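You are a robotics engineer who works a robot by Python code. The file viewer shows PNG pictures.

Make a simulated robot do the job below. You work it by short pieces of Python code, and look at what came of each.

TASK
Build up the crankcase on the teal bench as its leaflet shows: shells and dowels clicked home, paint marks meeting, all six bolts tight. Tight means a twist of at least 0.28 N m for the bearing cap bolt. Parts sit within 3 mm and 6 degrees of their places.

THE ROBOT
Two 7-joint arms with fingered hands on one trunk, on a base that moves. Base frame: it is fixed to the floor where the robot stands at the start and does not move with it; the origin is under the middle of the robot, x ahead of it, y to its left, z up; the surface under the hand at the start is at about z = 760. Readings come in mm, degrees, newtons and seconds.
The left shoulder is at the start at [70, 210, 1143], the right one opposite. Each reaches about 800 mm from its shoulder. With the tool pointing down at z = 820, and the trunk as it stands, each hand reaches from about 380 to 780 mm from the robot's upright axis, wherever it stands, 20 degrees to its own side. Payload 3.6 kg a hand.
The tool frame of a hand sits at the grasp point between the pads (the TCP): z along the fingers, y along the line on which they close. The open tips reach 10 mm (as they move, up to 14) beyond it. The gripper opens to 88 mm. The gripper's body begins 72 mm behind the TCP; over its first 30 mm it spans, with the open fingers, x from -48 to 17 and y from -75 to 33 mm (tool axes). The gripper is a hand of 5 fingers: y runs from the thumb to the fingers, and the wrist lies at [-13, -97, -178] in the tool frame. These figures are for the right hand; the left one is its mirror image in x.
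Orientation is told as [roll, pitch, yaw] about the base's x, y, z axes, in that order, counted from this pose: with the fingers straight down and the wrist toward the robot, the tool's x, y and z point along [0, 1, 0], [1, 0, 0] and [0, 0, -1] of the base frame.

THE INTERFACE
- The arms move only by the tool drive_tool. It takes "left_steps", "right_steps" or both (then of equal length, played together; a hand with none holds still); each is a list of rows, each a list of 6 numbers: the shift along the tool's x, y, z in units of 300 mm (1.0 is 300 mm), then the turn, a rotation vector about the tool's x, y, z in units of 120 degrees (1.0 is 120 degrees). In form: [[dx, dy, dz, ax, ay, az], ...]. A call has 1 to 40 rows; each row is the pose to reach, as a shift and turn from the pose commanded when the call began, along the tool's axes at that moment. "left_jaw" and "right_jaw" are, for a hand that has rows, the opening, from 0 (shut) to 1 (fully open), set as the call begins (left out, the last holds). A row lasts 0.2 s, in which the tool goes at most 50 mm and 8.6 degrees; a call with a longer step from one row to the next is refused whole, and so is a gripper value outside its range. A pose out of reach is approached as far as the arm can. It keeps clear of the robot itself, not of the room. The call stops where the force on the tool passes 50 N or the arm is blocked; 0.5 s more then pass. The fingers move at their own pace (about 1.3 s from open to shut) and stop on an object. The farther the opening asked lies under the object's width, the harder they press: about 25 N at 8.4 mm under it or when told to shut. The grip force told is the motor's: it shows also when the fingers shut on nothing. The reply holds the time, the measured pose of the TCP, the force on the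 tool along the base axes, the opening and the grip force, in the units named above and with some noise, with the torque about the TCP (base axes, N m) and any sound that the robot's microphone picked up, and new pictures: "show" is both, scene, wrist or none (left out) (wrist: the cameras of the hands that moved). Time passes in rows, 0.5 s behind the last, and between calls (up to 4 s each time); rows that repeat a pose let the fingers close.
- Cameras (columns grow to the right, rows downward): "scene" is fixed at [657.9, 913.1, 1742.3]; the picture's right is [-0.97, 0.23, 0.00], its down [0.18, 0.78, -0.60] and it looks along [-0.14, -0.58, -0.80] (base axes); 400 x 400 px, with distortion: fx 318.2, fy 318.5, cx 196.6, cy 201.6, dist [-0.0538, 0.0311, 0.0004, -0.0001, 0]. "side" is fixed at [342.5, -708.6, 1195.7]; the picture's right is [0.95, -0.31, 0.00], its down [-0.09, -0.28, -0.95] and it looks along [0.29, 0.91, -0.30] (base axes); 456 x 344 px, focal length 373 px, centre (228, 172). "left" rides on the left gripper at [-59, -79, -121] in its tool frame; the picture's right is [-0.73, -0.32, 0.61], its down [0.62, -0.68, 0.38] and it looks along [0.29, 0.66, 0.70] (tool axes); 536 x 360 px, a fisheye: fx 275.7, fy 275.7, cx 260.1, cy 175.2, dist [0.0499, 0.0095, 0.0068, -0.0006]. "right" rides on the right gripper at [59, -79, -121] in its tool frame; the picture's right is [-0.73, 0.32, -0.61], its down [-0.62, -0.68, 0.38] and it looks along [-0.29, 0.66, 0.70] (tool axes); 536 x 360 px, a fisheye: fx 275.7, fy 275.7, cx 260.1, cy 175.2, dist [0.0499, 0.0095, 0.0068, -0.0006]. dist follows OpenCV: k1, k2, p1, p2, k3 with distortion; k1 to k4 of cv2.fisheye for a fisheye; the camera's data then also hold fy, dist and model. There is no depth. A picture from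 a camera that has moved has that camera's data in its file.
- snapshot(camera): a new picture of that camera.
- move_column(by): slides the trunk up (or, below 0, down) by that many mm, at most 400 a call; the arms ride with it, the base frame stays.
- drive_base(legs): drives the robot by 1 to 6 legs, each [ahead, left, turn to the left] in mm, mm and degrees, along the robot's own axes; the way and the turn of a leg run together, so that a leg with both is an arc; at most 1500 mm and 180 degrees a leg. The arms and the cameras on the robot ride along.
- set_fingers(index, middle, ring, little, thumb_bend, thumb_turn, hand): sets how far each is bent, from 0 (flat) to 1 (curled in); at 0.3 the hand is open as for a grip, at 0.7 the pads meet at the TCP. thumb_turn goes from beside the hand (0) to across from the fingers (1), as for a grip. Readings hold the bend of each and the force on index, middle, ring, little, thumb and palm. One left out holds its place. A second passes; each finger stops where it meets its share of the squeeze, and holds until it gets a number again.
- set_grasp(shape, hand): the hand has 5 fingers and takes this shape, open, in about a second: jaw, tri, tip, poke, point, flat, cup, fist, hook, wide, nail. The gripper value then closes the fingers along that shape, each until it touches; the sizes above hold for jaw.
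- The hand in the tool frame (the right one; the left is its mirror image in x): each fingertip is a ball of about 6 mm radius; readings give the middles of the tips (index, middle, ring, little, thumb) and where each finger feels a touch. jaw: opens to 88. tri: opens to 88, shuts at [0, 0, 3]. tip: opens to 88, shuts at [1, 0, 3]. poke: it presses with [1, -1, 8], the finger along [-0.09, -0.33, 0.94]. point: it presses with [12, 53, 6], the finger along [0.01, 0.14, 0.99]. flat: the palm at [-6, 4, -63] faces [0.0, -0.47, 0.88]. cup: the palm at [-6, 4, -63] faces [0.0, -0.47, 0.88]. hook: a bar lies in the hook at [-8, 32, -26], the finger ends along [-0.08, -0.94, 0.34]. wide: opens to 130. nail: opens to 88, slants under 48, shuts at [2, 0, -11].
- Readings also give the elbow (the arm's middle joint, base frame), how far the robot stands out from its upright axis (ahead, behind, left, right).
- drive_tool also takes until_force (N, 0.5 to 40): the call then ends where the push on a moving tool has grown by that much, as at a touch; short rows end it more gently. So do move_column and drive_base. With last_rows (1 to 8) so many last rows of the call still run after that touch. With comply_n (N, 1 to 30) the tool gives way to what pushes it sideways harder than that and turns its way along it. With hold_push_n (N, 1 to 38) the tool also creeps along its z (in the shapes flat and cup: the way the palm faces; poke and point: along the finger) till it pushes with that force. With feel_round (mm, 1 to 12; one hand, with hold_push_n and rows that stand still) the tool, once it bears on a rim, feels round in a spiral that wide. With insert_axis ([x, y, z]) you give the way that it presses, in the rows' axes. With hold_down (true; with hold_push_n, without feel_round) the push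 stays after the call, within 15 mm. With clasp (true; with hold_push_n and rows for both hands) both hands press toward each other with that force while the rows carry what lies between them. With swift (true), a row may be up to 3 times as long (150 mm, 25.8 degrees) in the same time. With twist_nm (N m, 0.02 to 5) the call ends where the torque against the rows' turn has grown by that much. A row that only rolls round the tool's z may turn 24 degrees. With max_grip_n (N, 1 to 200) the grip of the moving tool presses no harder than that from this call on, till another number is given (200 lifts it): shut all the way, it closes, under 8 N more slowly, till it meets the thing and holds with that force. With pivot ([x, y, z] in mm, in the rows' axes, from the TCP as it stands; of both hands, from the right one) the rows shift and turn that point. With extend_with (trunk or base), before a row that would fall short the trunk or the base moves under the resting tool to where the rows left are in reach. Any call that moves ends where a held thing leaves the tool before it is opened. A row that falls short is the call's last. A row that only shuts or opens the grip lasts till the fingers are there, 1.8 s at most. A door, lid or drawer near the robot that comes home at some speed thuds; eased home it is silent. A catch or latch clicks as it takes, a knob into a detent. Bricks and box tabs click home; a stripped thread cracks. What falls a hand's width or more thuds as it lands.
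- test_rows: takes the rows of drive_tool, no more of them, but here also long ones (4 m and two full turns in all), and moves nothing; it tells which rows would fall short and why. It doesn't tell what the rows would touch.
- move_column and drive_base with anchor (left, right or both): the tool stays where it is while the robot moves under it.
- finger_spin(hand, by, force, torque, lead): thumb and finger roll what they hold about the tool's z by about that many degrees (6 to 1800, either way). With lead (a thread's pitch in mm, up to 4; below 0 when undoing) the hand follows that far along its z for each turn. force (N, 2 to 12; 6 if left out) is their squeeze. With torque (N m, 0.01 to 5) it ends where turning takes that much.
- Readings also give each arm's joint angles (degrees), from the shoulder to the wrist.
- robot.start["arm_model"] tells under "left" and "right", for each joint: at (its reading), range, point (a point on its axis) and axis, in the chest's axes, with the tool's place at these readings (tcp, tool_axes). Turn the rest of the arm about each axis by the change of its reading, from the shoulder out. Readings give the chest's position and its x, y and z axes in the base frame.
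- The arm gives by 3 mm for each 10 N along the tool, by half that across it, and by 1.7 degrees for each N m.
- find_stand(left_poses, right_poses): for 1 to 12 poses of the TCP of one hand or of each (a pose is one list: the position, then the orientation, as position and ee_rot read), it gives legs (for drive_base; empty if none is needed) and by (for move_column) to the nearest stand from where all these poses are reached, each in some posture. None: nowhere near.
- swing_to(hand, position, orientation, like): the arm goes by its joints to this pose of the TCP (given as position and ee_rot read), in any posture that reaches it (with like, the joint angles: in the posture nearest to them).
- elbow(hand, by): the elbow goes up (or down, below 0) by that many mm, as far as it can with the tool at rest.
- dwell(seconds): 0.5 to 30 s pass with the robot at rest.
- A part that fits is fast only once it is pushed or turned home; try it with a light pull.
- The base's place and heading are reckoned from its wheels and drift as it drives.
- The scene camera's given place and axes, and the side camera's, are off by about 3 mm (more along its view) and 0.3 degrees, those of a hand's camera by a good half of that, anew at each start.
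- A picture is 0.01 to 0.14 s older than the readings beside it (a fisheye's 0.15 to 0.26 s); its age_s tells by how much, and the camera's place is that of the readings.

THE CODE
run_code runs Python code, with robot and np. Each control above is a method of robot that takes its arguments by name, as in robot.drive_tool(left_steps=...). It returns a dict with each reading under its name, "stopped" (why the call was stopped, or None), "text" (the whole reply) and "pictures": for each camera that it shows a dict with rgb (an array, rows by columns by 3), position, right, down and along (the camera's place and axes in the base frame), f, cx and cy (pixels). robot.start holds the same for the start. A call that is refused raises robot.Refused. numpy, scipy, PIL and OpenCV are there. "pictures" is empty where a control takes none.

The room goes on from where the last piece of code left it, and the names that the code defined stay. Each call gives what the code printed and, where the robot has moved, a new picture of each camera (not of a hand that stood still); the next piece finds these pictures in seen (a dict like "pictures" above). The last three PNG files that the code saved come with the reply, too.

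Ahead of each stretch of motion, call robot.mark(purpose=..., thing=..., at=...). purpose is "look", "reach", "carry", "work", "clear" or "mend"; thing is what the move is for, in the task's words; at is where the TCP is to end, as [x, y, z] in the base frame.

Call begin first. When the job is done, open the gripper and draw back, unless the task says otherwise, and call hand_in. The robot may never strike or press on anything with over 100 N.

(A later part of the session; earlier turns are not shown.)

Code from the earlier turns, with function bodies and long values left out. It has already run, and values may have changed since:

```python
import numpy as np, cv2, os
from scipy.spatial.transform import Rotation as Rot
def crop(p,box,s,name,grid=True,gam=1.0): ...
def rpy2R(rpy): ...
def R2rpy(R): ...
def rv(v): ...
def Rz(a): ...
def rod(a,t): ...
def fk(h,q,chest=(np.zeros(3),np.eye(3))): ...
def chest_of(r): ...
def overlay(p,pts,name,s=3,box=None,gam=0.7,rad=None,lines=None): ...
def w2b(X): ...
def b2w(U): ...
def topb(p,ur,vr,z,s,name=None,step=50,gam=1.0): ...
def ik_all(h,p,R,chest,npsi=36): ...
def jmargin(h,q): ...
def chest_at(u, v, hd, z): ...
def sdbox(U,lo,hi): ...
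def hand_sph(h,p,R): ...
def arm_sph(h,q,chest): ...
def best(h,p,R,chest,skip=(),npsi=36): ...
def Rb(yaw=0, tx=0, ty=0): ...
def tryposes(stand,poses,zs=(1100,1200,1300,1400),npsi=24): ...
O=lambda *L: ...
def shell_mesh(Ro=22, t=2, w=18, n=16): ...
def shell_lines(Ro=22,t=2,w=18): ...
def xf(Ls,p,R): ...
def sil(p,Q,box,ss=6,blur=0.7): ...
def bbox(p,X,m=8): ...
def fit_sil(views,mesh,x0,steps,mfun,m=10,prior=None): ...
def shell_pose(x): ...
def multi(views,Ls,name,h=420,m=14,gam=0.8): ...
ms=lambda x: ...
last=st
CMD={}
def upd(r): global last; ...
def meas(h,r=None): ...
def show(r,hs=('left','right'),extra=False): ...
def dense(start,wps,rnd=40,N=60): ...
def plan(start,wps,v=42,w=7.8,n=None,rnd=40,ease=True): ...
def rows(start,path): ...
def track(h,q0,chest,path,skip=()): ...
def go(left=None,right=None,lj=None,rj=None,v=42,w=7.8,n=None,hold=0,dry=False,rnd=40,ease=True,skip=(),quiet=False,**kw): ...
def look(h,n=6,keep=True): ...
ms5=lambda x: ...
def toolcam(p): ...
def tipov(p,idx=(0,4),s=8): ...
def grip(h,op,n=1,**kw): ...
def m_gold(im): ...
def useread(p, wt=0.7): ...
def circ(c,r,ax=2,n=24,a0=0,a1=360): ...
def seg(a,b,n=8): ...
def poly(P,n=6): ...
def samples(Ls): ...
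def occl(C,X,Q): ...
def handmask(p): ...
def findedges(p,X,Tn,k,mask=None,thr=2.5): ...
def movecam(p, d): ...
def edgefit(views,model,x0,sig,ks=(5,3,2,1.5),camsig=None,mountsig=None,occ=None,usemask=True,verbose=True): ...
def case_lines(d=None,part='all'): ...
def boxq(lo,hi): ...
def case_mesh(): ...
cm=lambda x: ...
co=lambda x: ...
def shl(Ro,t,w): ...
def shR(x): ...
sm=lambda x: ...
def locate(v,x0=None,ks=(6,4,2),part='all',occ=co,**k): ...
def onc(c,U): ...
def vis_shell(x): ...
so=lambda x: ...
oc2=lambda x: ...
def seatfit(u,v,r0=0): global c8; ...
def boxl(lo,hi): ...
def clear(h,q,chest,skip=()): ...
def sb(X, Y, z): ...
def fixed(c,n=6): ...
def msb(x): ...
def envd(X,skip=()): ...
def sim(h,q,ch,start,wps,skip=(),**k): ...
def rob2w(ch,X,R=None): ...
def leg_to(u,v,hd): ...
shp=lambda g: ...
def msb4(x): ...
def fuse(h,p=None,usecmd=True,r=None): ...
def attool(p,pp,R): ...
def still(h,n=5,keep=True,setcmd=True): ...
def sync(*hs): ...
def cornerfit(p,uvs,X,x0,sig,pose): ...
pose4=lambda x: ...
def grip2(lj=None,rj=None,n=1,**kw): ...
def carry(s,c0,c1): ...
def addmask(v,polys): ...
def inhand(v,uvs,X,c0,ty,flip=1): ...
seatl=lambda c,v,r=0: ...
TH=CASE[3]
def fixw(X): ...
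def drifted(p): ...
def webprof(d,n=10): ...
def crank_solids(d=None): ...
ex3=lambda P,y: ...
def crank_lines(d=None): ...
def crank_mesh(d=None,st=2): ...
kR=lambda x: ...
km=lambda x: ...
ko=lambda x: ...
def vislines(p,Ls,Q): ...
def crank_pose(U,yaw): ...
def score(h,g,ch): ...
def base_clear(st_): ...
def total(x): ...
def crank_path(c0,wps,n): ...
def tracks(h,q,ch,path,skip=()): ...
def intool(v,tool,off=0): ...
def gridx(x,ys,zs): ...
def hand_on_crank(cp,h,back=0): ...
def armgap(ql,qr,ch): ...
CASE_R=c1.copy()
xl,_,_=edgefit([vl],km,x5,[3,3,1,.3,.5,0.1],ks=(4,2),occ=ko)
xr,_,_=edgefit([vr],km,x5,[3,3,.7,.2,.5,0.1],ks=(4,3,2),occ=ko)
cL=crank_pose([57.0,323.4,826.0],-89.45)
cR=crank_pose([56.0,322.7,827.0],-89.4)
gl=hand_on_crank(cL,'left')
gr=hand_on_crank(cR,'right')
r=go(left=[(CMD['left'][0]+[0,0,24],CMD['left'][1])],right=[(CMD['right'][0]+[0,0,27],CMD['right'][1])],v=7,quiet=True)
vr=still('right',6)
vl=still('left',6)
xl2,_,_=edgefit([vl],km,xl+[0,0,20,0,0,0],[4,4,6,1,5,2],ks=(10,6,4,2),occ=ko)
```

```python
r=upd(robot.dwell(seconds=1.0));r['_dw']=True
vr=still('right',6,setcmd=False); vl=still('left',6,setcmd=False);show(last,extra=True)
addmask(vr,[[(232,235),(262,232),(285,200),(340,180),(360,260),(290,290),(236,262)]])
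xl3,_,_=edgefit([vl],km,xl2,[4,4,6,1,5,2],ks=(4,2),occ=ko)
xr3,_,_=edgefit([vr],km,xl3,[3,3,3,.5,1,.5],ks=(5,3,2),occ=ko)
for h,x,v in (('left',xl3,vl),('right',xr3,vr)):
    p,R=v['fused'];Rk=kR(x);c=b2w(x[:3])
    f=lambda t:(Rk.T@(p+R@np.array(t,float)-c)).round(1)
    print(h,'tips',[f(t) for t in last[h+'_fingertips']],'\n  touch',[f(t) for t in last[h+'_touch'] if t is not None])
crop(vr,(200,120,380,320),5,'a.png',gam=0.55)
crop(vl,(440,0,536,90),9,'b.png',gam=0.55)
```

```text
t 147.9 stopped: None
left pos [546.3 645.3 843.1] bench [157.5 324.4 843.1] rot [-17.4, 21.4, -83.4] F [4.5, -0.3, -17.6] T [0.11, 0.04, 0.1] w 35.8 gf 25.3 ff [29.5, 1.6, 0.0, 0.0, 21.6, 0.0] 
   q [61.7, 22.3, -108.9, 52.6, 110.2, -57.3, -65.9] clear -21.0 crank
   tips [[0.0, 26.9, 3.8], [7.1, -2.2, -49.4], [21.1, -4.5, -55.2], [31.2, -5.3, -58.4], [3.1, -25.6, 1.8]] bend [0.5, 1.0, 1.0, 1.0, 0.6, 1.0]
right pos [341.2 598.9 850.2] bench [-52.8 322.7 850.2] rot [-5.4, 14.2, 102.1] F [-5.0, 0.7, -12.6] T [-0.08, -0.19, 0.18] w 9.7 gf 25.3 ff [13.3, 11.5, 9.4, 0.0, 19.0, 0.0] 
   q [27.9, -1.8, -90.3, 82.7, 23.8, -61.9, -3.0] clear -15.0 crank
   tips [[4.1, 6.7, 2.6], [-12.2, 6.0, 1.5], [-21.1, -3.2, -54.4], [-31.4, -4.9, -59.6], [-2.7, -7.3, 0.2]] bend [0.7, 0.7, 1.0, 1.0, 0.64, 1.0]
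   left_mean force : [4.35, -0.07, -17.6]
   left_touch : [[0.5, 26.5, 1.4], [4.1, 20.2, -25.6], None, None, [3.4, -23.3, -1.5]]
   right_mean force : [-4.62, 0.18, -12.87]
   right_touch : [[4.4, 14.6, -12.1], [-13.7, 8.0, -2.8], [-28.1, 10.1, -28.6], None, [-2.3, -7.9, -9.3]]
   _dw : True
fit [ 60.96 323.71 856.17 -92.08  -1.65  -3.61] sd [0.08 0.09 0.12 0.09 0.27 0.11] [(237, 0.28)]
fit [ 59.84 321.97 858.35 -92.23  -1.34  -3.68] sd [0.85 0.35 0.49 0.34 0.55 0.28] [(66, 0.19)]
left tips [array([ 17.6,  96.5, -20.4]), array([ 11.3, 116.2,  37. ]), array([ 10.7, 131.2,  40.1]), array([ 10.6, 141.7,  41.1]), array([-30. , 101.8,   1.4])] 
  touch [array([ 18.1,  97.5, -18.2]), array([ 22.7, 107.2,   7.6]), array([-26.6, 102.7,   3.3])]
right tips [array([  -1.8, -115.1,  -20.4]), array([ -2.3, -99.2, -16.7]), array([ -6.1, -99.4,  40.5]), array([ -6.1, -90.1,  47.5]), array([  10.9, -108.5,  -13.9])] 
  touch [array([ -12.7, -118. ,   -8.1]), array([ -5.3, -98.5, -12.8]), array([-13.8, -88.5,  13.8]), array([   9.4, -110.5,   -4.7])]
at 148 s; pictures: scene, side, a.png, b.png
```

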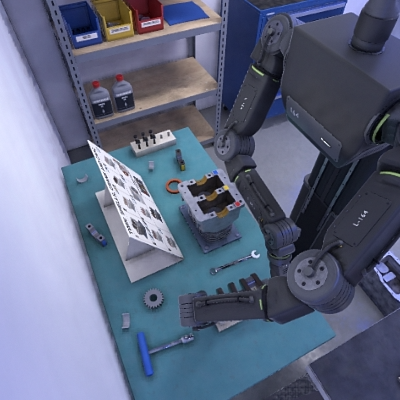

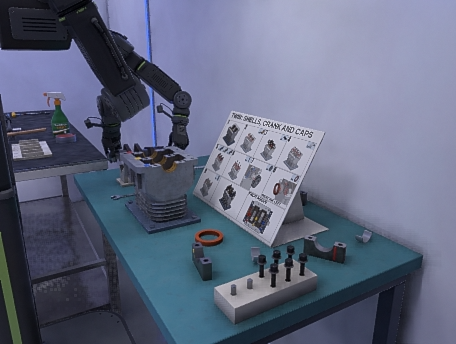

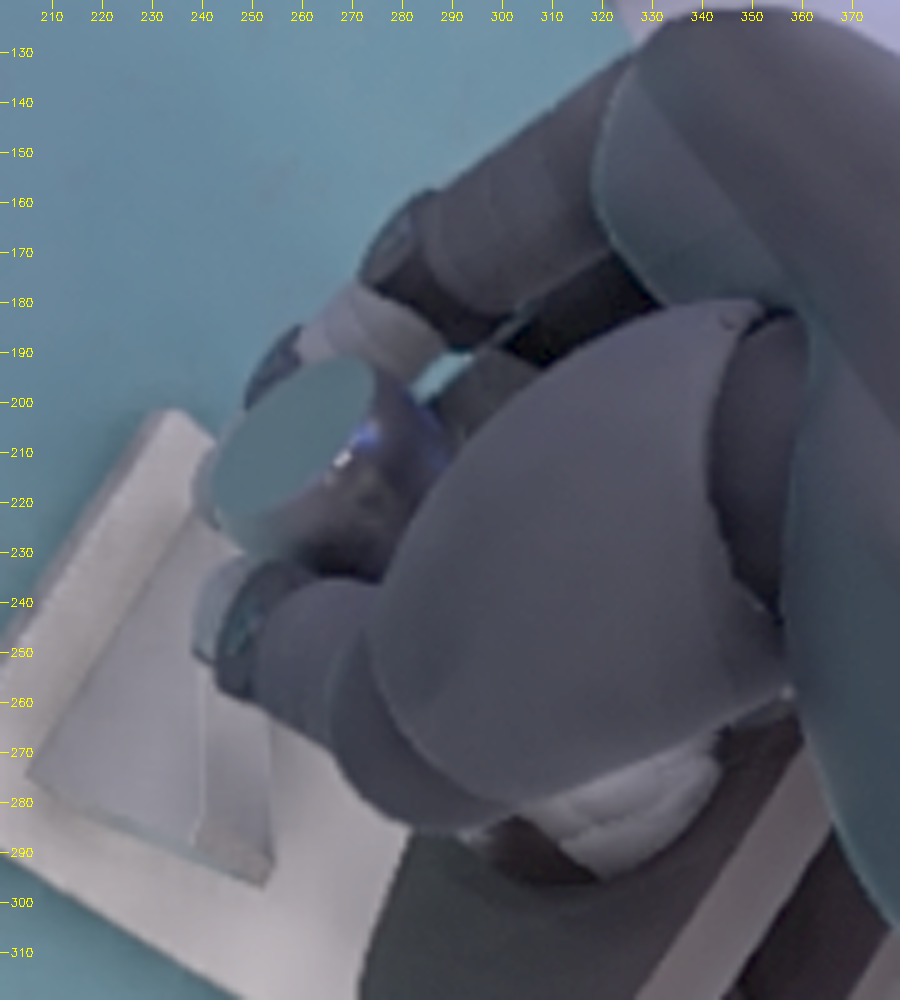

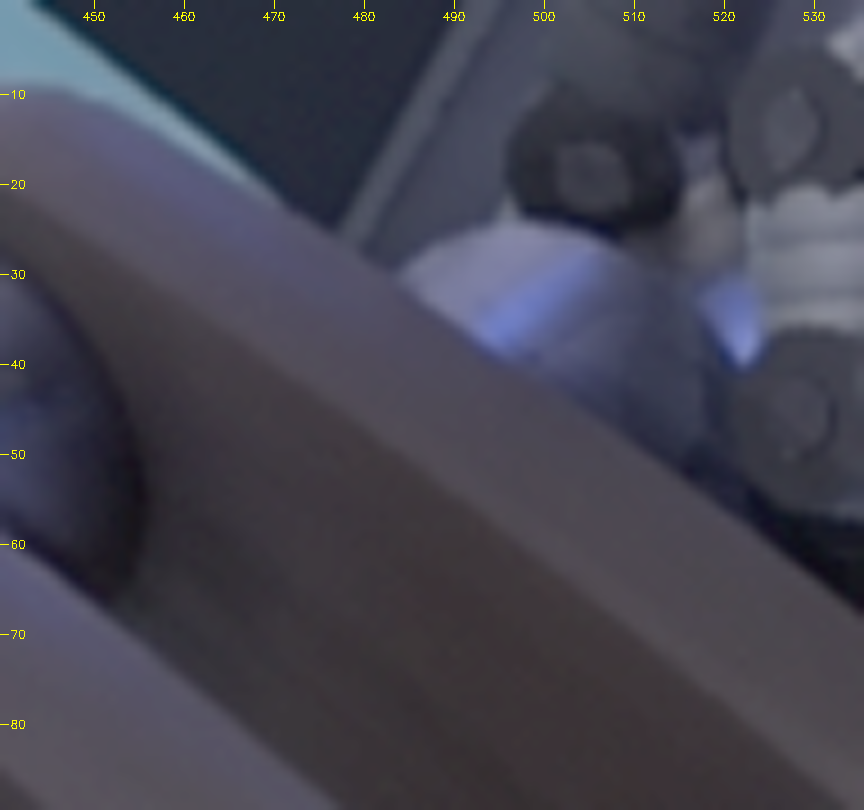

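```python
xc=np.array([60.4,323.0,857.0,-92.1,-1.5,-3.6])
cnow=(b2w(xc[:3]),kR(xc))
def casepose(U,c=None):
    c=CASE_R if c is None else c
    return onc(c,U),Rz(c[3])
wp=[(b2w([60,323,905]),kR([0,0,0,-91,-1,-2])),crank_pose([45,270,1000],-65),casepose([0,20,70]),casepose([0,0,52])]
cpath=plan(cnow,wp,v=1e3,w=1e3,n=36,rnd=60)
def crank_rows(cpath,cnow):
    P={h:[carry(CMD[h],cnow,c) for c in cpath] for h in ('left','right')}
    return P,{h+'_steps':rows(CMD[h],P[h]) for h in P}
P,a=crank_rows(cpath,cnow)
ch=chest_of(last)
QL,e,c=tracks('left',last['left_joint angles'],ch,P['left'],('crank','case'));print('  L',e,c,min(jmargin('left',q) for q in QL),QL[-1])
QR,e,c=tracks('right',last['right_joint angles'],ch,P['right'],('crank','case'));print('  R',e,c,min(jmargin('right',q) for q in QR),QR[-1])
print('gap',min(armgap(x,y,ch) for x,y in zip(QL,QR)))
for i,c in enumerate(cpath): print(i,w2b(c[0]).round(),round(Rot.from_matrix(c[1]).as_euler('zyx',degrees=True)[0]-TH,1),w2b(P['left'][i][0]).round(),w2b(P['right'][i][0]).round(),QL[i],QR[i])
print(robot.test_rows(**a)['text'])
```

```text
L 0.5 72 6.0 [  67.   16. -110.  119.   39.  -74.  119.]
  R 0.5 55 5.0 [  61.   69.  -97.  118.   87.  -75. -137.]
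gap 132.05910742737356
0 [ 60. 323. 863.] -91.9 [158. 326. 850.] [-53. 322. 856.] [  62.   23. -109.   54.  110.  -58.  -65.] [ 28.  -2. -90.  84.  24. -63.  -3.]
1 [ 60. 323. 876.] -91.7 [158. 326. 863.] [-53. 322. 868.] [  64.   25. -109.   58.  109.  -57.  -62.] [ 29.  -1. -90.  86.  24. -65.  -3.]
2 [ 60. 323. 888.] -91.3 [158. 327. 876.] [-53. 321. 879.] [  66.   27. -110.   63.  108.  -57.  -59.] [ 29.  -1. -90.  89.  24. -67.  -2.]
3 [ 59. 320. 900.] -89.9 [157. 327. 889.] [-53. 316. 890.] [  68.   29. -110.   66.  107.  -57.  -56.] [ 30.   1. -90.  92.  25. -68.  -3.]
4 [ 58. 317. 912.] -87.9 [156. 326. 901.] [-54. 308. 902.] [  70.   31. -110.   70.  106.  -56.  -52.] [ 31.   2. -90.  96.  26. -70.  -4.]
5 [ 57. 312. 923.] -85.5 [154. 326. 913.] [-55. 299. 912.] [  71.   32. -111.   74.  105.  -55.  -48.] [ 32.   4. -90. 100.  27. -71.  -5.]
6 [ 55. 306. 934.] -82.9 [152. 325. 924.] [-56. 288. 923.] [  73.   34. -111.   77.  105.  -55.  -43.] [ 34.   6. -90. 103.  29. -72.  -7.]
7 [ 54. 301. 945.] -80.1 [149. 324. 935.] [-56. 277. 933.] [  74.   36. -112.   81.  104.  -54.  -38.] [ 35.   8. -90. 107.  31. -72.  -9.]
8 [ 52. 295. 956.] -77.2 [147. 323. 946.] [-57. 265. 944.] [  76.   37. -112.   84.  103.  -53.  -34.] [ 37.  11. -90. 110.  34. -73. -11.]
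9 [ 50. 288. 966.] -74.2 [143. 321. 957.] [-57. 253. 953.] [  78.   39. -113.   87.  102.  -52.  -29.] [ 38.  13. -90. 114.  36. -73. -13.]
10 [ 48. 280. 975.] -70.9 [139. 319. 967.] [-57. 240. 962.] [  80.   40. -114.   90.  100.  -51.  -23.] [ 40.  15. -90. 117.  39. -73. -16.]
11 [ 46. 271. 983.] -67.5 [135. 315. 975.] [-56. 224. 970.] [  81.   41. -114.   94.   99.  -50.  -17.] [ 42.  18. -90. 120.  42. -73. -19.]
12 [ 44. 261. 990.] -64.0 [130. 310. 982.] [-55. 208. 976.] [  82.   42. -115.   96.   97.  -49.  -11.] [ 43.  22. -90. 123.  44. -72. -23.]
13 [ 42. 250. 994.] -60.5 [124. 304. 987.] [-54. 191. 981.] [  83.   42. -116.   99.   95.  -48.   -5.] [ 44.  25. -90. 125.  47. -72. -27.]
14 [ 39. 238. 998.] -57.0 [118. 297. 990.] [-52. 173. 984.] [  84.   43. -117.  102.   92.  -47.    2.] [ 45.  28. -90. 127.  50. -71. -32.]
15 [ 37. 226. 999.] -53.6 [113. 290. 992.] [-51. 156. 985.] [  85.   43. -117.  104.   89.  -46.    9.] [ 46.  32. -90. 128.  53. -70. -37.]
16 [  35.  214. 1000.] -50.4 [107. 282. 993.] [-49. 139. 986.] [  85.   42. -118.  106.   86.  -45.   16.] [ 47.  35. -90. 129.  56. -69. -42.]
17 [  33.  202. 1000.] -47.2 [100. 273. 993.] [-47. 122. 986.] [  85.   42. -118.  108.   83.  -44.   23.] [ 48.  38. -90. 130.  59. -68. -48.]
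18 [  30.  190. 1000.] -44.1 [ 94. 265. 993.] [-45. 106. 986.] [  85.   42. -119.  110.   79.  -44.   30.] [ 49.  41. -90. 131.  62. -67. -54.]
19 [  28.  178. 1000.] -40.9 [ 88. 256. 993.] [-42.  90. 986.] [  85.   41. -119.  111.   75.  -44.   38.] [ 50.  44. -91. 131.  65. -67. -59.]
20 [  26.  165. 1000.] -37.7 [ 81. 247. 993.] [-39.  74. 986.] [  84.   40. -119.  113.   71.  -44.   45.] [ 51.  47. -91. 131.  68. -66. -65.]
21 [  24.  153. 1000.] -34.5 [ 74. 238. 993.] [-36.  58. 986.] [  84.   40. -118.  115.   67.  -45.   53.] [ 52.  50. -92. 131.  70. -66. -71.]
22 [  22.  141. 1000.] -31.4 [ 67. 229. 993.] [-33.  43. 986.] [  83.   39. -118.  117.   63.  -47.   60.] [ 53.  52. -92. 131.  73. -66. -77.]
23 [  19.  129. 1000.] -28.2 [ 60. 219. 993.] [-30.  28. 986.] [  82.   38. -117.  118.   59.  -49.   67.] [ 54.  54. -93. 130.  76. -67. -83.]
24 [  17.  117. 1000.] -25.0 [ 53. 209. 993.] [-26.  13. 986.] [  80.   37. -116.  120.   56.  -51.   74.] [ 55.  57. -93. 130.  78. -67. -89.]
25 [  15.  105. 1000.] -21.9 [ 46. 198. 993.] [-23.  -1. 986.] [  79.   36. -115.  121.   53.  -54.   80.] [ 56.  58. -93. 129.  80. -68. -95.]
26 [  13.   92. 1000.] -18.7 [ 38. 188. 993.] [-19. -15. 986.] [  77.   34. -114.  122.   50.  -56.   86.] [  57.   60.  -94.  128.   82.  -69. -101.]
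27 [  10.   80. 1000.] -15.5 [ 31. 177. 993.] [-15. -29. 986.] [  76.   33. -113.  123.   48.  -59.   92.] [  58.   62.  -94.  127.   84.  -70. -107.]
28 [   8.   68. 1000.] -12.4 [ 23. 166. 993.] [-12. -43. 986.] [  74.   31. -112.  124.   46.  -62.   98.] [  59.   63.  -95.  126.   85.  -72. -112.]
29 [   6.   56. 1000.] -9.3 [ 16. 154. 993.] [ -8. -56. 986.] [  73.   28. -111.  124.   44.  -65.  103.] [  60.   64.  -95.  125.   86.  -73. -118.]
30 [  4.  44. 999.] -6.3 [  8. 142. 992.] [ -4. -68. 986.] [  71.   26. -111.  124.   42.  -68.  108.] [  60.   65.  -96.  124.   87.  -74. -123.]
31 [  2.  32. 998.] -3.4 [  1. 130. 991.] [ -0. -81. 984.] [  70.   23. -110.  124.   41.  -71.  113.] [  61.   66.  -96.  122.   88.  -75. -127.]
32 [  0.  20. 996.] -0.9 [ -5. 118. 989.] [  3. -93. 982.] [  69.   20. -110.  123.   40.  -74.  117.] [  62.   67.  -97.  121.   88.  -76. -132.]
33 [ -1.   9. 991.] 0.3 [ -8. 107. 983.] [   4. -103.  977.] [  68.   18. -110.  122.   39.  -75.  119.] [  62.   68.  -97.  120.   88.  -76. -135.]
34 [ -1.   2. 985.] 0.3 [ -8. 101. 978.] [   4. -110.  971.] [  67.   17. -110.  120.   39.  -74.  119.] [  61.   68.  -97.  118.   87.  -75. -137.]
35 [ -1.  -0. 983.] 0.3 [ -8.  98. 975.] [   4. -113.  969.] [  67.   16. -110.  119.   39.  -74.  119.] [  61.   69.  -97.  118.   87.  -75. -137.]
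every row is in reach
left fingertips at the last pose, as now bent (base frame): [[455.0, 391.0, 962.0], [444.0, 409.0, 1019.0], [440.0, 424.0, 1022.0], [438.0, 434.0, 1024.0], [407.0, 386.0, 983.0]]
right fingertips at the last pose, as now bent (base frame): [[482.0, 178.0, 961.0], [478.0, 194.0, 964.0], [475.0, 192.0, 1022.0], [473.0, 202.0, 1028.0], [493.0, 187.0, 967.0]]
at 148 s; pictures: scene, side
```

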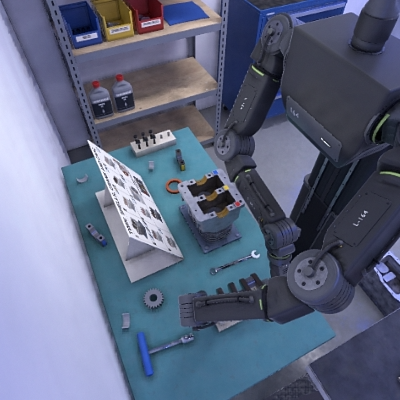

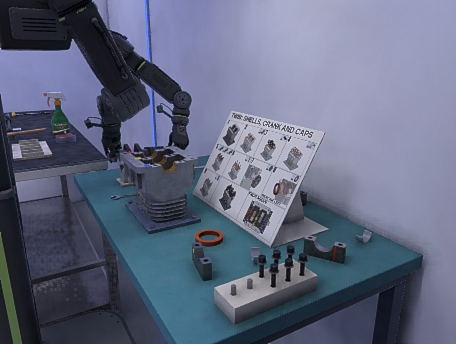

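```python
r=upd(robot.move_column(by=32));show(r,extra=True)
for h in CMD: CMD[h]=(CMD[h][0]+[0,0,32],CMD[h][1])
print([ (fuse(h)[0]-CMD[h][0]).round(1) for h in ('left','right')])
cnow=(cnow[0]+[0,0,32],cnow[1])
wp=[(b2w([59,320,915]),kR([0,0,0,-90,-1,-2])),crank_pose([45,265,995],-62),casepose([0,20,63]),casepose([0,0,52])]
cpath=plan(cnow,wp,v=1e3,w=1e3,n=36,rnd=60)
P,a=crank_rows(cpath,cnow)
ch=chest_of(last)
QL,e,c=tracks('left',last['left_joint angles'],ch,P['left'],('crank','case'));print('  L',e,c,min(jmargin('left',q) for q in QL),QL[-1])
QR,e,c=tracks('right',last['right_joint angles'],ch,P['right'],('crank','case'));print('  R',e,c,min(jmargin('right',q) for q in QR),QR[-1])
print(robot.test_rows(**a)['text'])
```

```text
t 149.1 stopped: None
left pos [547.3 645.9 874.1] bench [158.6 324.8 874.1] rot [-17.4, 21.1, -83.4] F [3.8, -0.6, -16.8] T [0.1, 0.02, 0.02] w 35.8 gf 25.5 ff [29.3, 1.5, 0.1, 0.1, 21.6, 0.1] 
   q [63.0, 22.3, -111.3, 53.4, 112.2, -56.4, -65.9] clear 2.0 crank
   tips [[0.0, 26.9, 3.8], [7.1, -2.2, -49.4], [21.1, -4.5, -55.2], [31.2, -5.3, -58.4], [3.1, -25.6, 1.8]] bend [0.5, 1.0, 1.0, 1.0, 0.6, 1.0]
right pos [340.9 599.1 881.7] bench [-53.  323.  881.7] rot [-5.4, 14.2, 102.1] F [-5.0, 0.1, -12.7] T [-0.08, -0.12, 0.17] w 9.6 gf 25.4 ff [13.2, 11.2, 8.4, 0.0, 18.4, 0.1] 
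   q [28.4, -1.7, -90.7, 83.3, 24.0, -62.2, -2.4] clear 14.0 crank
   tips [[4.1, 6.7, 2.6], [-12.2, 6.0, 1.5], [-21.1, -3.2, -54.4], [-31.4, -4.9, -59.6], [-2.7, -7.3, 0.2]] bend [0.71, 0.71, 1.0, 1.0, 0.64, 1.0]
   left_touch : [[0.1, 26.1, 0.7], [3.9, 20.6, -25.6], None, None, [2.6, -23.0, -1.9]]
   right_touch : [[5.0, 13.5, -12.1], [-12.7, 8.2, -3.0], [-27.8, 9.4, -29.8], None, [-1.1, -7.6, -9.0]]
[array([ 0.6, -0.2, -0.5]), array([ 0.1,  0.1, -0.4])]
  L 0.3 79 9.0 [  62.   16. -111.  115.   35.  -72.  117.]
  R 0.4 63 10.0 [  61.   66. -103.  114.   86.  -70. -138.]
every row is in reach
left fingertips at the last pose, as now bent (base frame): [[455.0, 391.0, 962.0], [444.0, 409.0, 1019.0], [441.0, 424.0, 1022.0], [438.0, 434.0, 1024.0], [408.0, 386.0, 983.0]]
right fingertips at the last pose, as now bent (base frame): [[482.0, 178.0, 961.0], [478.0, 194.0, 964.0], [475.0, 193.0, 1022.0], [473.0, 202.0, 1028.0], [493.0, 187.0, 967.0]]
at 149 s; pictures: scene, right, left, side
```

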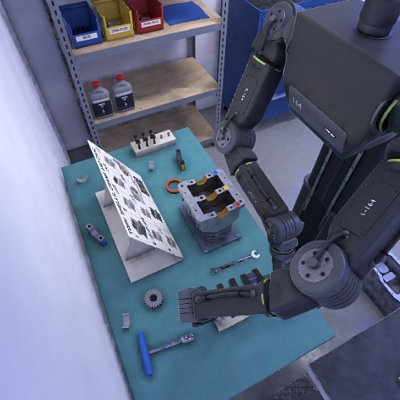

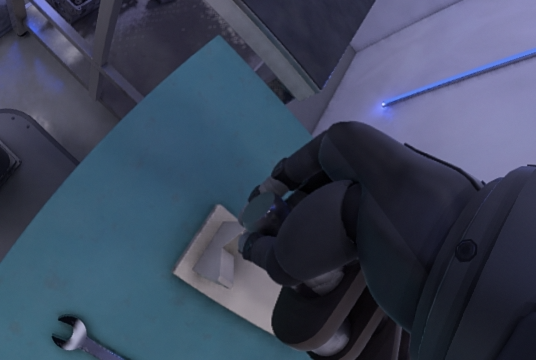

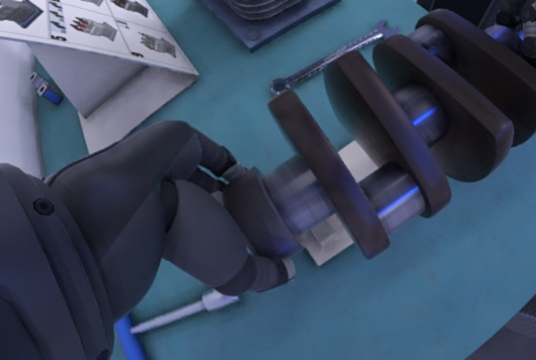

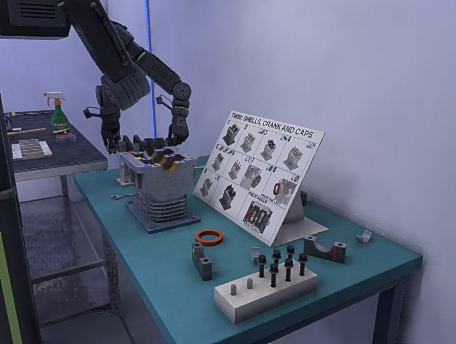

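```python
def crank_go(cpath,**kw):
    global cnow
    P,a=crank_rows(cpath,cnow)
    r=upd(robot.drive_tool(**a,**kw))
    if r['stopped']:
        d=np.mean([meas(h)[0]-P[h][-1][0] for h in P],0);cnow=(cpath[-1][0]+d,cpath[-1][1])
        for h in P: CMD[h]=meas(h)
    else:
        cnow=cpath[-1]
        for h in P: CMD[h]=P[h][-1]
    return r
r=crank_go(cpath);print(r['stopped'])
vr=still('right',6,setcmd=False); vl=still('left',6,setcmd=False);show(last,extra=True)
print([ (fuse(h)[0]-CMD[h][0]).round(1) for h in ('left','right')])
xk=np.r_[w2b(cnow[0]),CASE_R[3]-TH,0,0]
CL=xf(case_lines(None,'all'),CASE_R[:3],Rz(CASE_R[3]))
overlay(vl,None,'b.png',2.2,lines=vislines(vl,km(xk)+CL,ko(xk)))
overlay(vr,None,'a.png',2.2,lines=vislines(vr,km(xk)+CL,ko(xk)))
```

```text
None
t 157.4 stopped: None
left pos [432.4 387.7 976.1] bench [ -8.6  97.  976.1] rot [-13.5, 23.2, 10.8] F [-0.2, 8.3, -17.8] T [-0.05, 0.02, 0.09] w 35.9 gf 25.2 ff [29.2, 2.4, 0.0, 0.0, 21.5, 0.0] 
   q [60.6, 17.5, -109.8, 115.6, 33.8, -73.0, 116.3] clear 56.0 case
   tips [[-0.3, 27.6, 3.8], [7.1, -2.2, -49.4], [21.1, -4.5, -55.2], [31.2, -5.3, -58.4], [4.1, -23.4, 2.2]] bend [0.49, 1.0, 1.0, 1.0, 0.6, 1.0]
right pos [488.3 179.3 965.5] bench [   1.6 -118.6  965.5] rot [-9.5, 12.6, -166.7] F [1.3, -8.4, -12.9] T [0.08, -0.09, 0.17] w 0.0 gf 25.1 ff [13.8, 13.3, 4.5, 0.0, 21.8, 0.1] 
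   q [60.7, 66.1, -103.5, 113.5, 86.0, -69.3, -138.9] clear 55.0 case
   tips [[7.6, 0.1, 2.2], [-7.6, 3.8, 3.0], [-21.1, -3.2, -54.4], [-31.4, -4.9, -59.6], [0.6, -1.1, -0.5]] bend [0.71, 0.71, 1.0, 1.0, 0.7, 1.0]
   left_mean force : [-0.63, 8.11, -16.99]
   left_touch : [[0.1, 27.3, 1.3], [4.4, 19.8, -23.4], None, None, [4.0, -22.0, -1.5]]
   right_mean force : [1.43, -7.89, -13.41]
   right_touch : [[5.6, 6.6, -9.3], [-7.6, 16.9, -10.5], [-23.8, 6.8, -29.5], None, [1.2, -3.0, -8.8]]
   _dw : True
[array([ 0.1, -0.7,  0.5]), array([-1.2, -7.3, -3.5])]
at 157 s; pictures: scene, right, left, side, b.png, a.png
```

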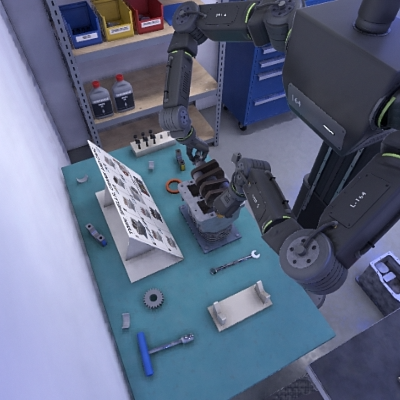

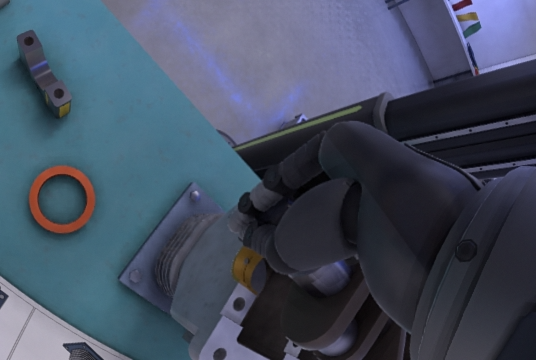

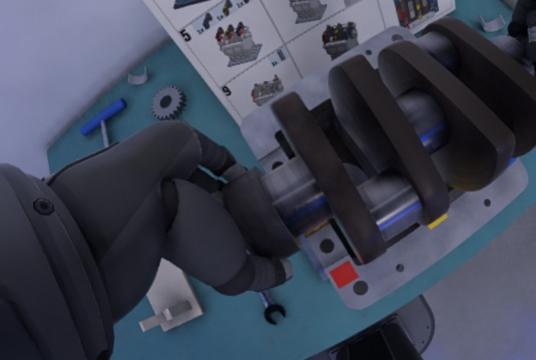

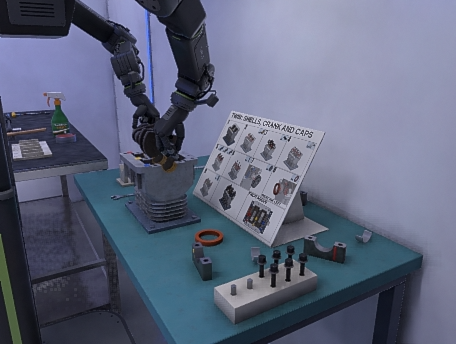

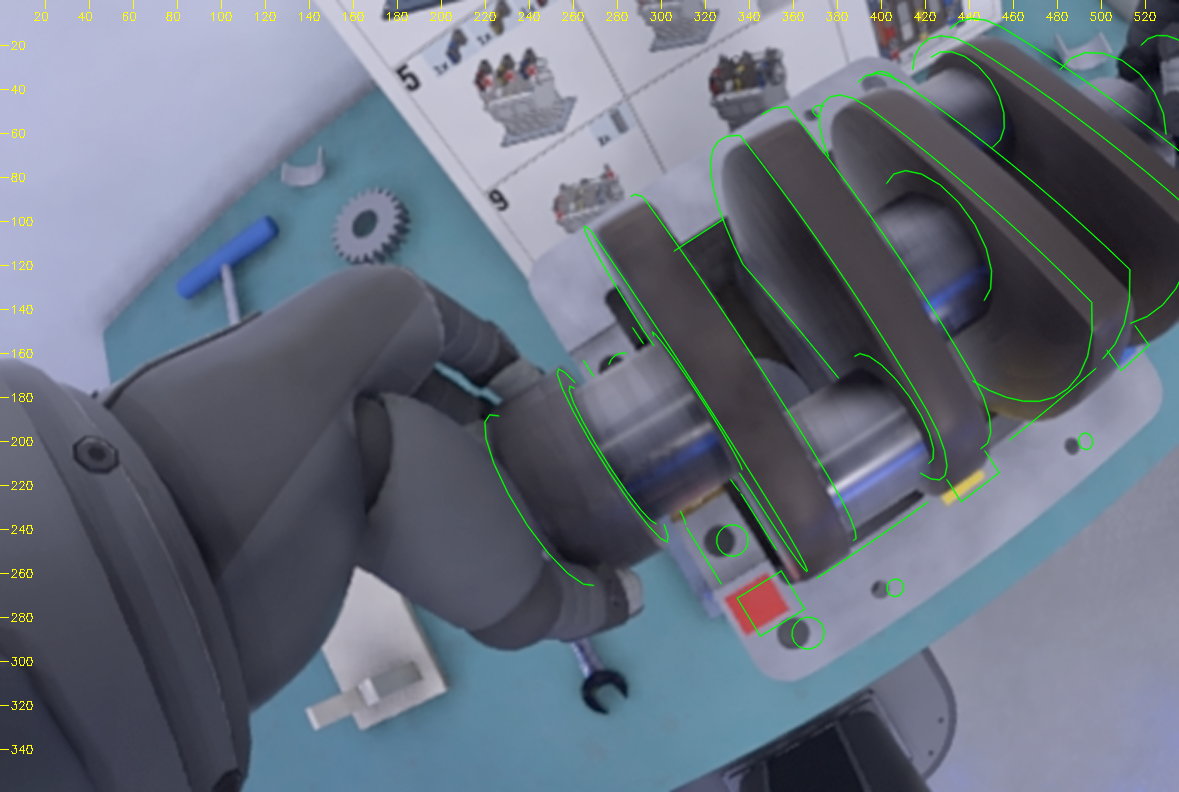

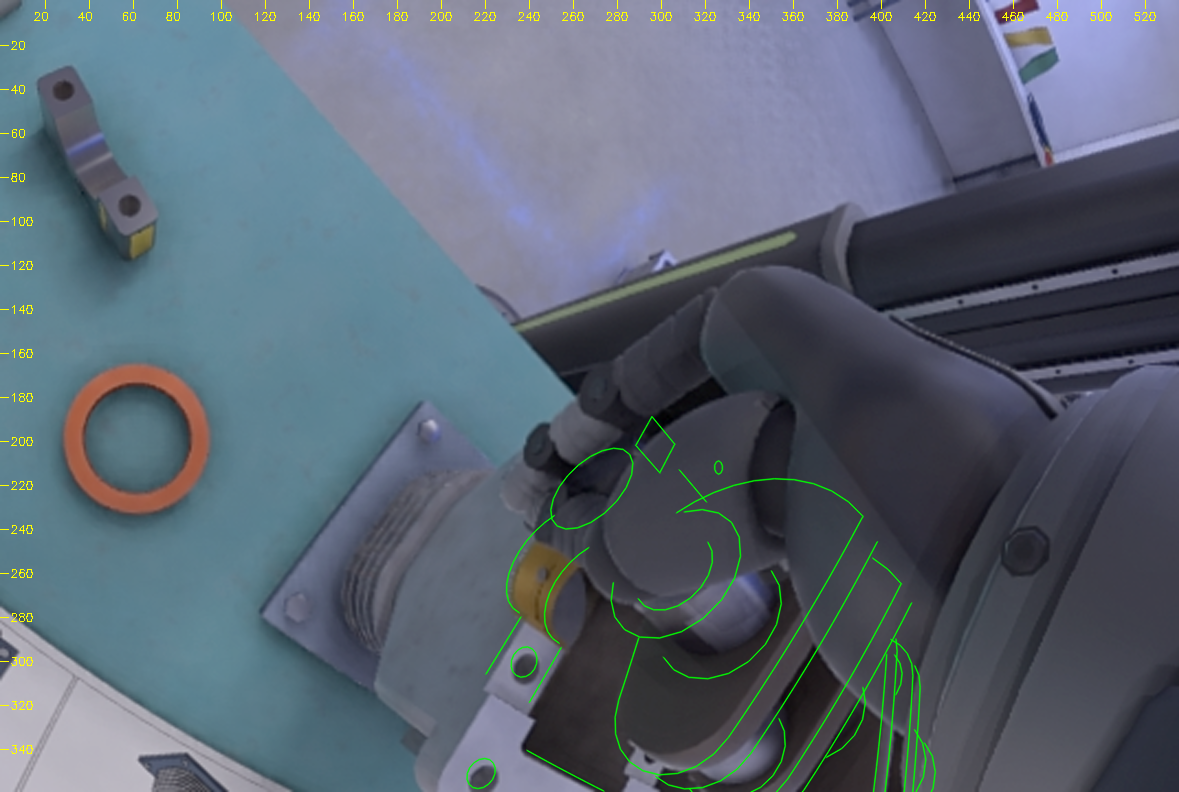

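```python
addmask(vl,[[(490,0),(536,0),(536,70),(510,50)]])
xl4,_,_=edgefit([vl],km,xk+[-2,0,0,-2,0,1],[4,4,6,3,5,3],ks=(12,8,5,3,2),occ=ko)
addmask(vr,[[(225,215),(262,180),(340,180),(360,260),(290,275),(236,245)]])
xr4,_,_=edgefit([vr],km,xl4,[4,4,4,1,1,1],ks=(8,5,3,2),occ=ko)
for h,x,v in (('left',xl4,vl),('right',xl4,vr),('right',xr4,vr)):
    p,R=v['fused'];Rk=kR(x);c=b2w(x[:3])
    f=lambda t:(Rk.T@(p+R@np.array(t,float)-c)).round(1)
    print(h,'tips',[f(t) for t in last[h+'_fingertips']],'\n  touch',[f(t) for t in last[h+'_touch'] if t is not None])
overlay(vl,None,'b.png',2.2,lines=vislines(vl,km(xl4),ko(xl4)))
overlay(vr,None,'a.png',5,box=(200,140,420,360),lines=vislines(vr,km(xr4),ko(xr4)),gam=0.55)
s2=fixed('side');crop(s2,(120,90,210,180),11,'c.png',gam=0.55)
```

```text
fit [-4.670e+00  3.500e-01  9.807e+02 -1.900e+00 -2.000e-01  6.300e-01] sd [0.1  0.08 0.13 0.09 0.29 0.12] [(230, 0.35)]
fit [-2.6700e+00 -2.9500e+00  9.8368e+02 -1.8800e+00 -1.9000e-01  2.7000e-01] sd [0.42 1.56 0.66 0.43 0.64 0.42] [(60, 0.23)]
left tips [array([ 17.7,  95.7, -20.4]), array([ 10.1, 115.9,  37.1]), array([  8.8, 130.9,  40. ]), array([  8.4, 141.5,  40.9]), array([-28.9, 100.4,   0.3])] 
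  touch [array([ 18.4,  96.7, -18.1]), array([ 20.5, 106.9,   5.9]), array([-26.2, 101.2,   3.1])]
right tips [array([  11.3, -126.9,  -17.6]), array([   6.5, -112. ,  -16.9]), array([   0.6, -107.7,   42. ]), array([  0.4, -98.3,  49. ]), array([  11.3, -120.4,  -13.7])] 
  touch [array([   2.4, -127.2,   -7.6]), array([  -9. , -114.9,   -6.6]), array([  -4.3, -101.5,   16.3]), array([  11.5, -122.3,   -5.4])]
right tips [array([   9.1, -123.6,  -21.4]), array([   4.4, -108.7,  -20.6]), array([  -1.6, -104.8,   38.4]), array([ -1.8, -95.4,  45.4]), array([   9.1, -117.1,  -17.4])] 
  touch [array([   0.3, -123.9,  -11.3]), array([ -11.1, -111.6,  -10.3]), array([ -6.5, -98.4,  12.7]), array([   9.3, -119. ,   -9.1])]
at 157 s; pictures: b.png, a.png, c.png
```

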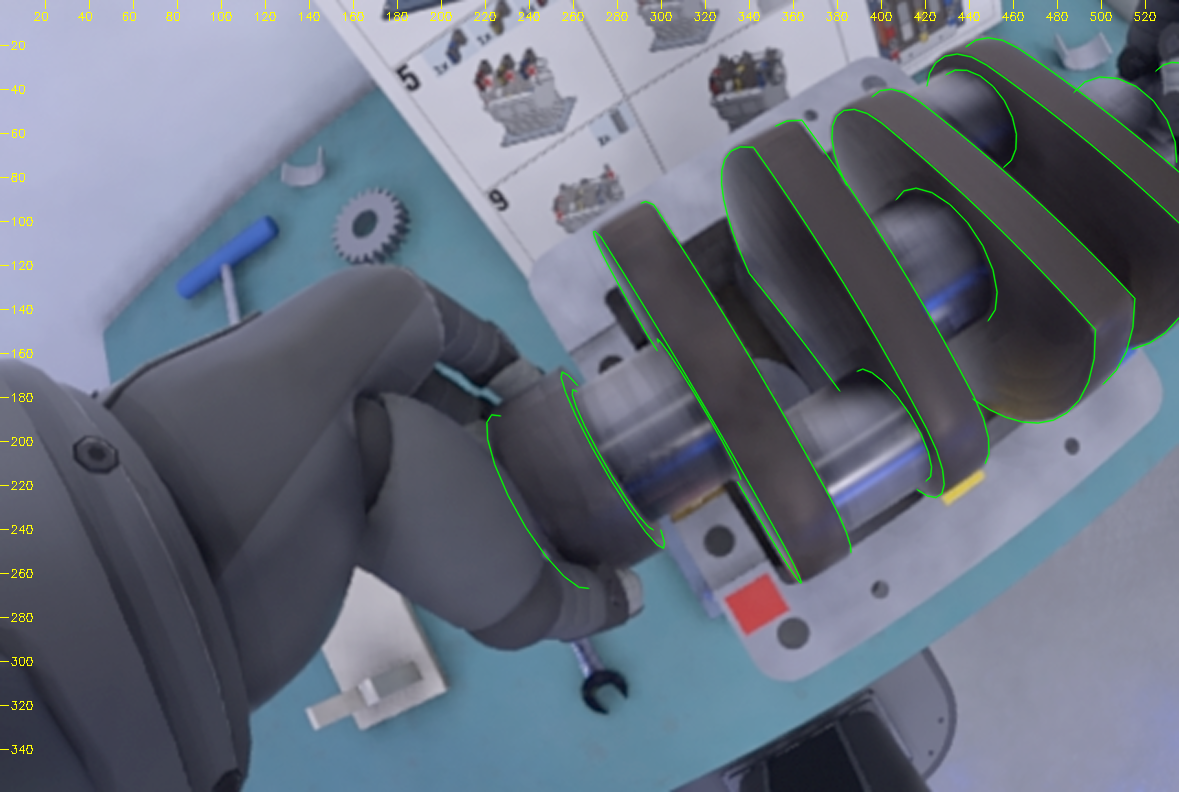

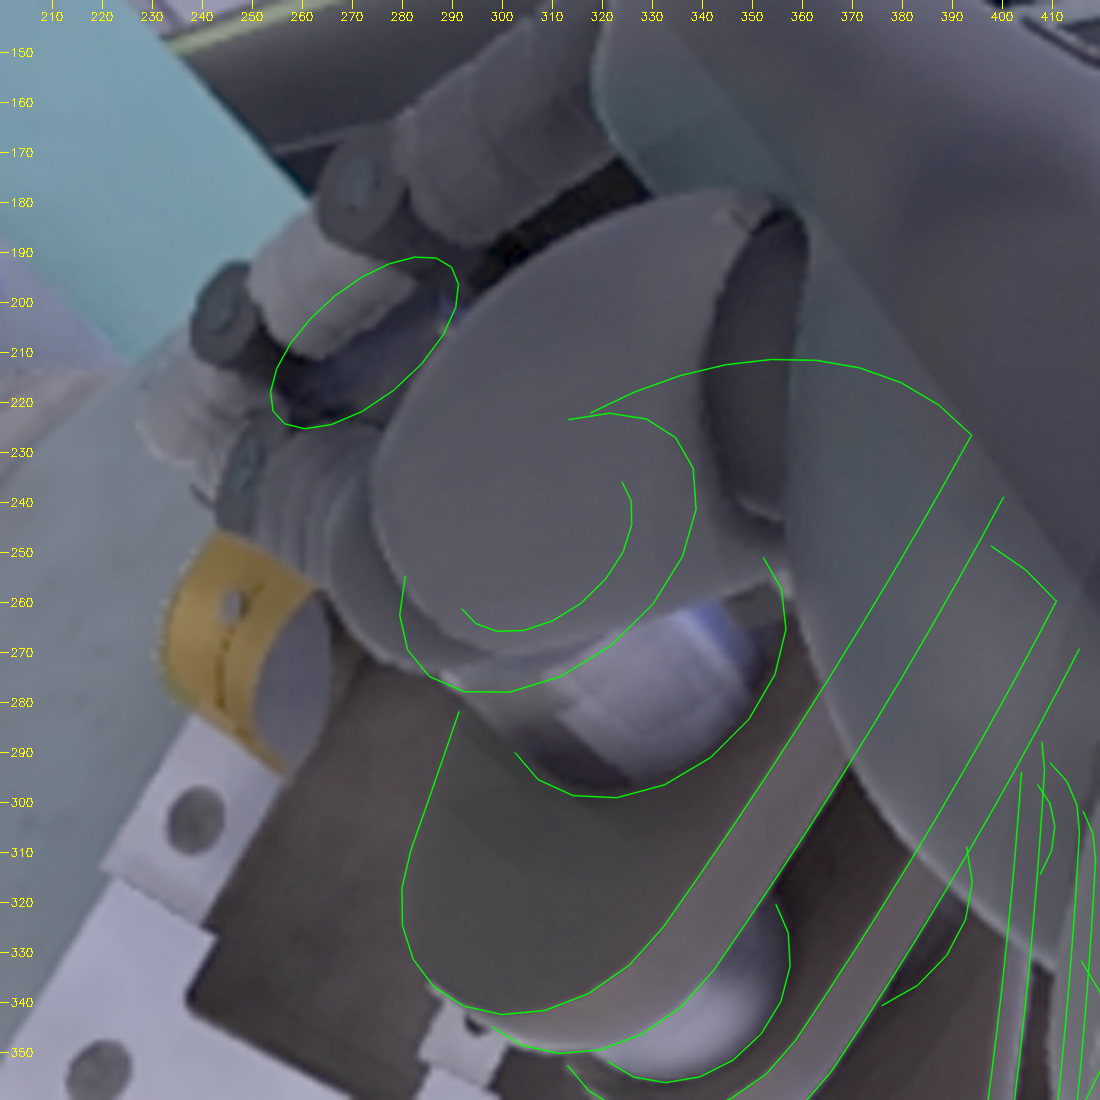

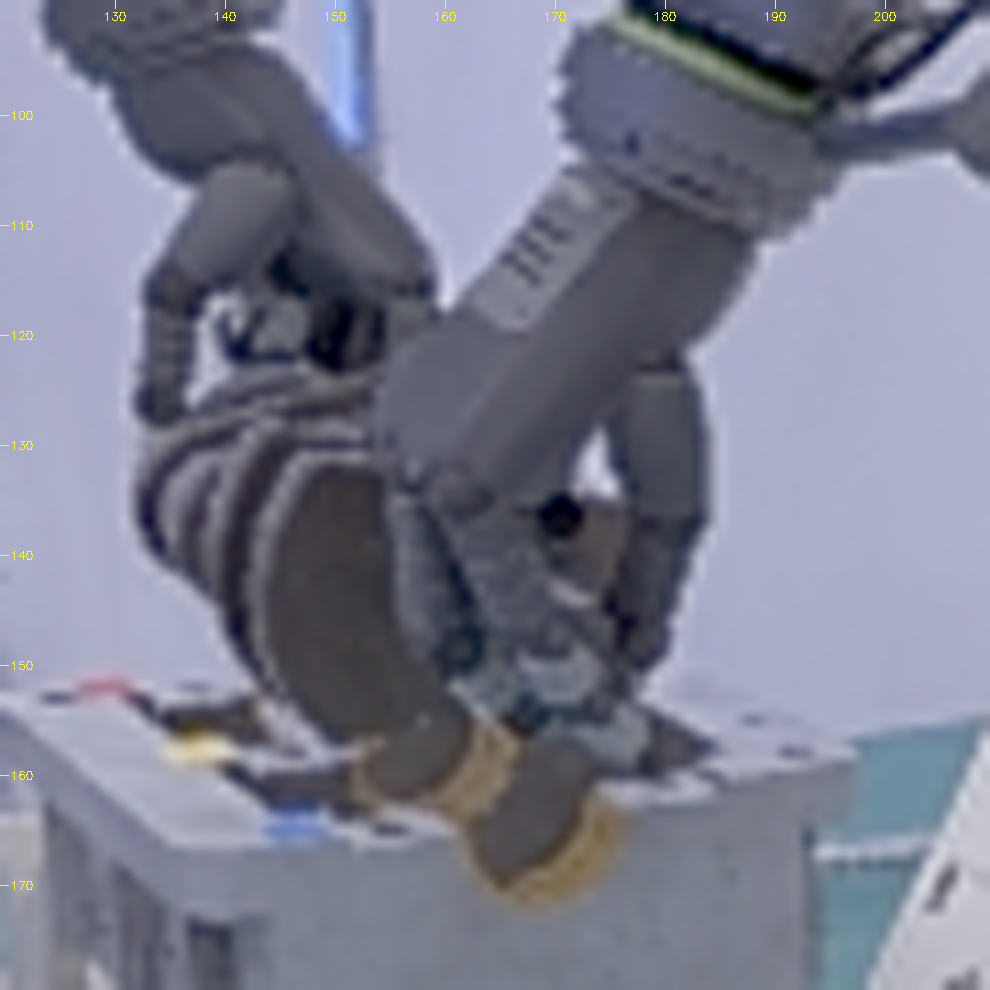

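```python
Q=ko(xl4)
cl=locate(vl,CASE_R+[0,3,0,0],ks=(8,5,3,2),occ=lambda x:np.concatenate([co(x),Q]))
Qr=ko(xr4)
cr=locate(vr,CASE_R,ks=(5,3,2),occ=lambda x:np.concatenate([co(x),Qr]))
for x,c in ((xl4,cl),(xr4,cr)):
    print('crank in case frame',(Rz(-c[3])@(b2w(x[:3])-c[:3])).round(2),'yaw',round(TH+x[3]-c[3],2),x[4:].round(2))
CL=xf(case_lines(None,'all'),cl[:3],Rz(cl[3]))
overlay(vl,None,'b.png',3.6,box=(220,0,536,320),lines=vislines(vl,km(xl4)+CL,Q))
```

```text
fit [461.52 297.97 928.7   12.24] sd [0.08 0.09 0.24 0.06] [(150, 0.17)]
fit [462.5  296.83 931.35  12.26] sd [0.3  0.6  0.71 0.24] [(68, 0.18)]
crank in case frame [-5.36 -2.75 52.  ] yaw -1.84 [-0.2   0.63]
crank in case frame [-4.08 -4.72 52.32] yaw -1.84 [-0.19  0.27]
at 157 s; pictures: b.png
```

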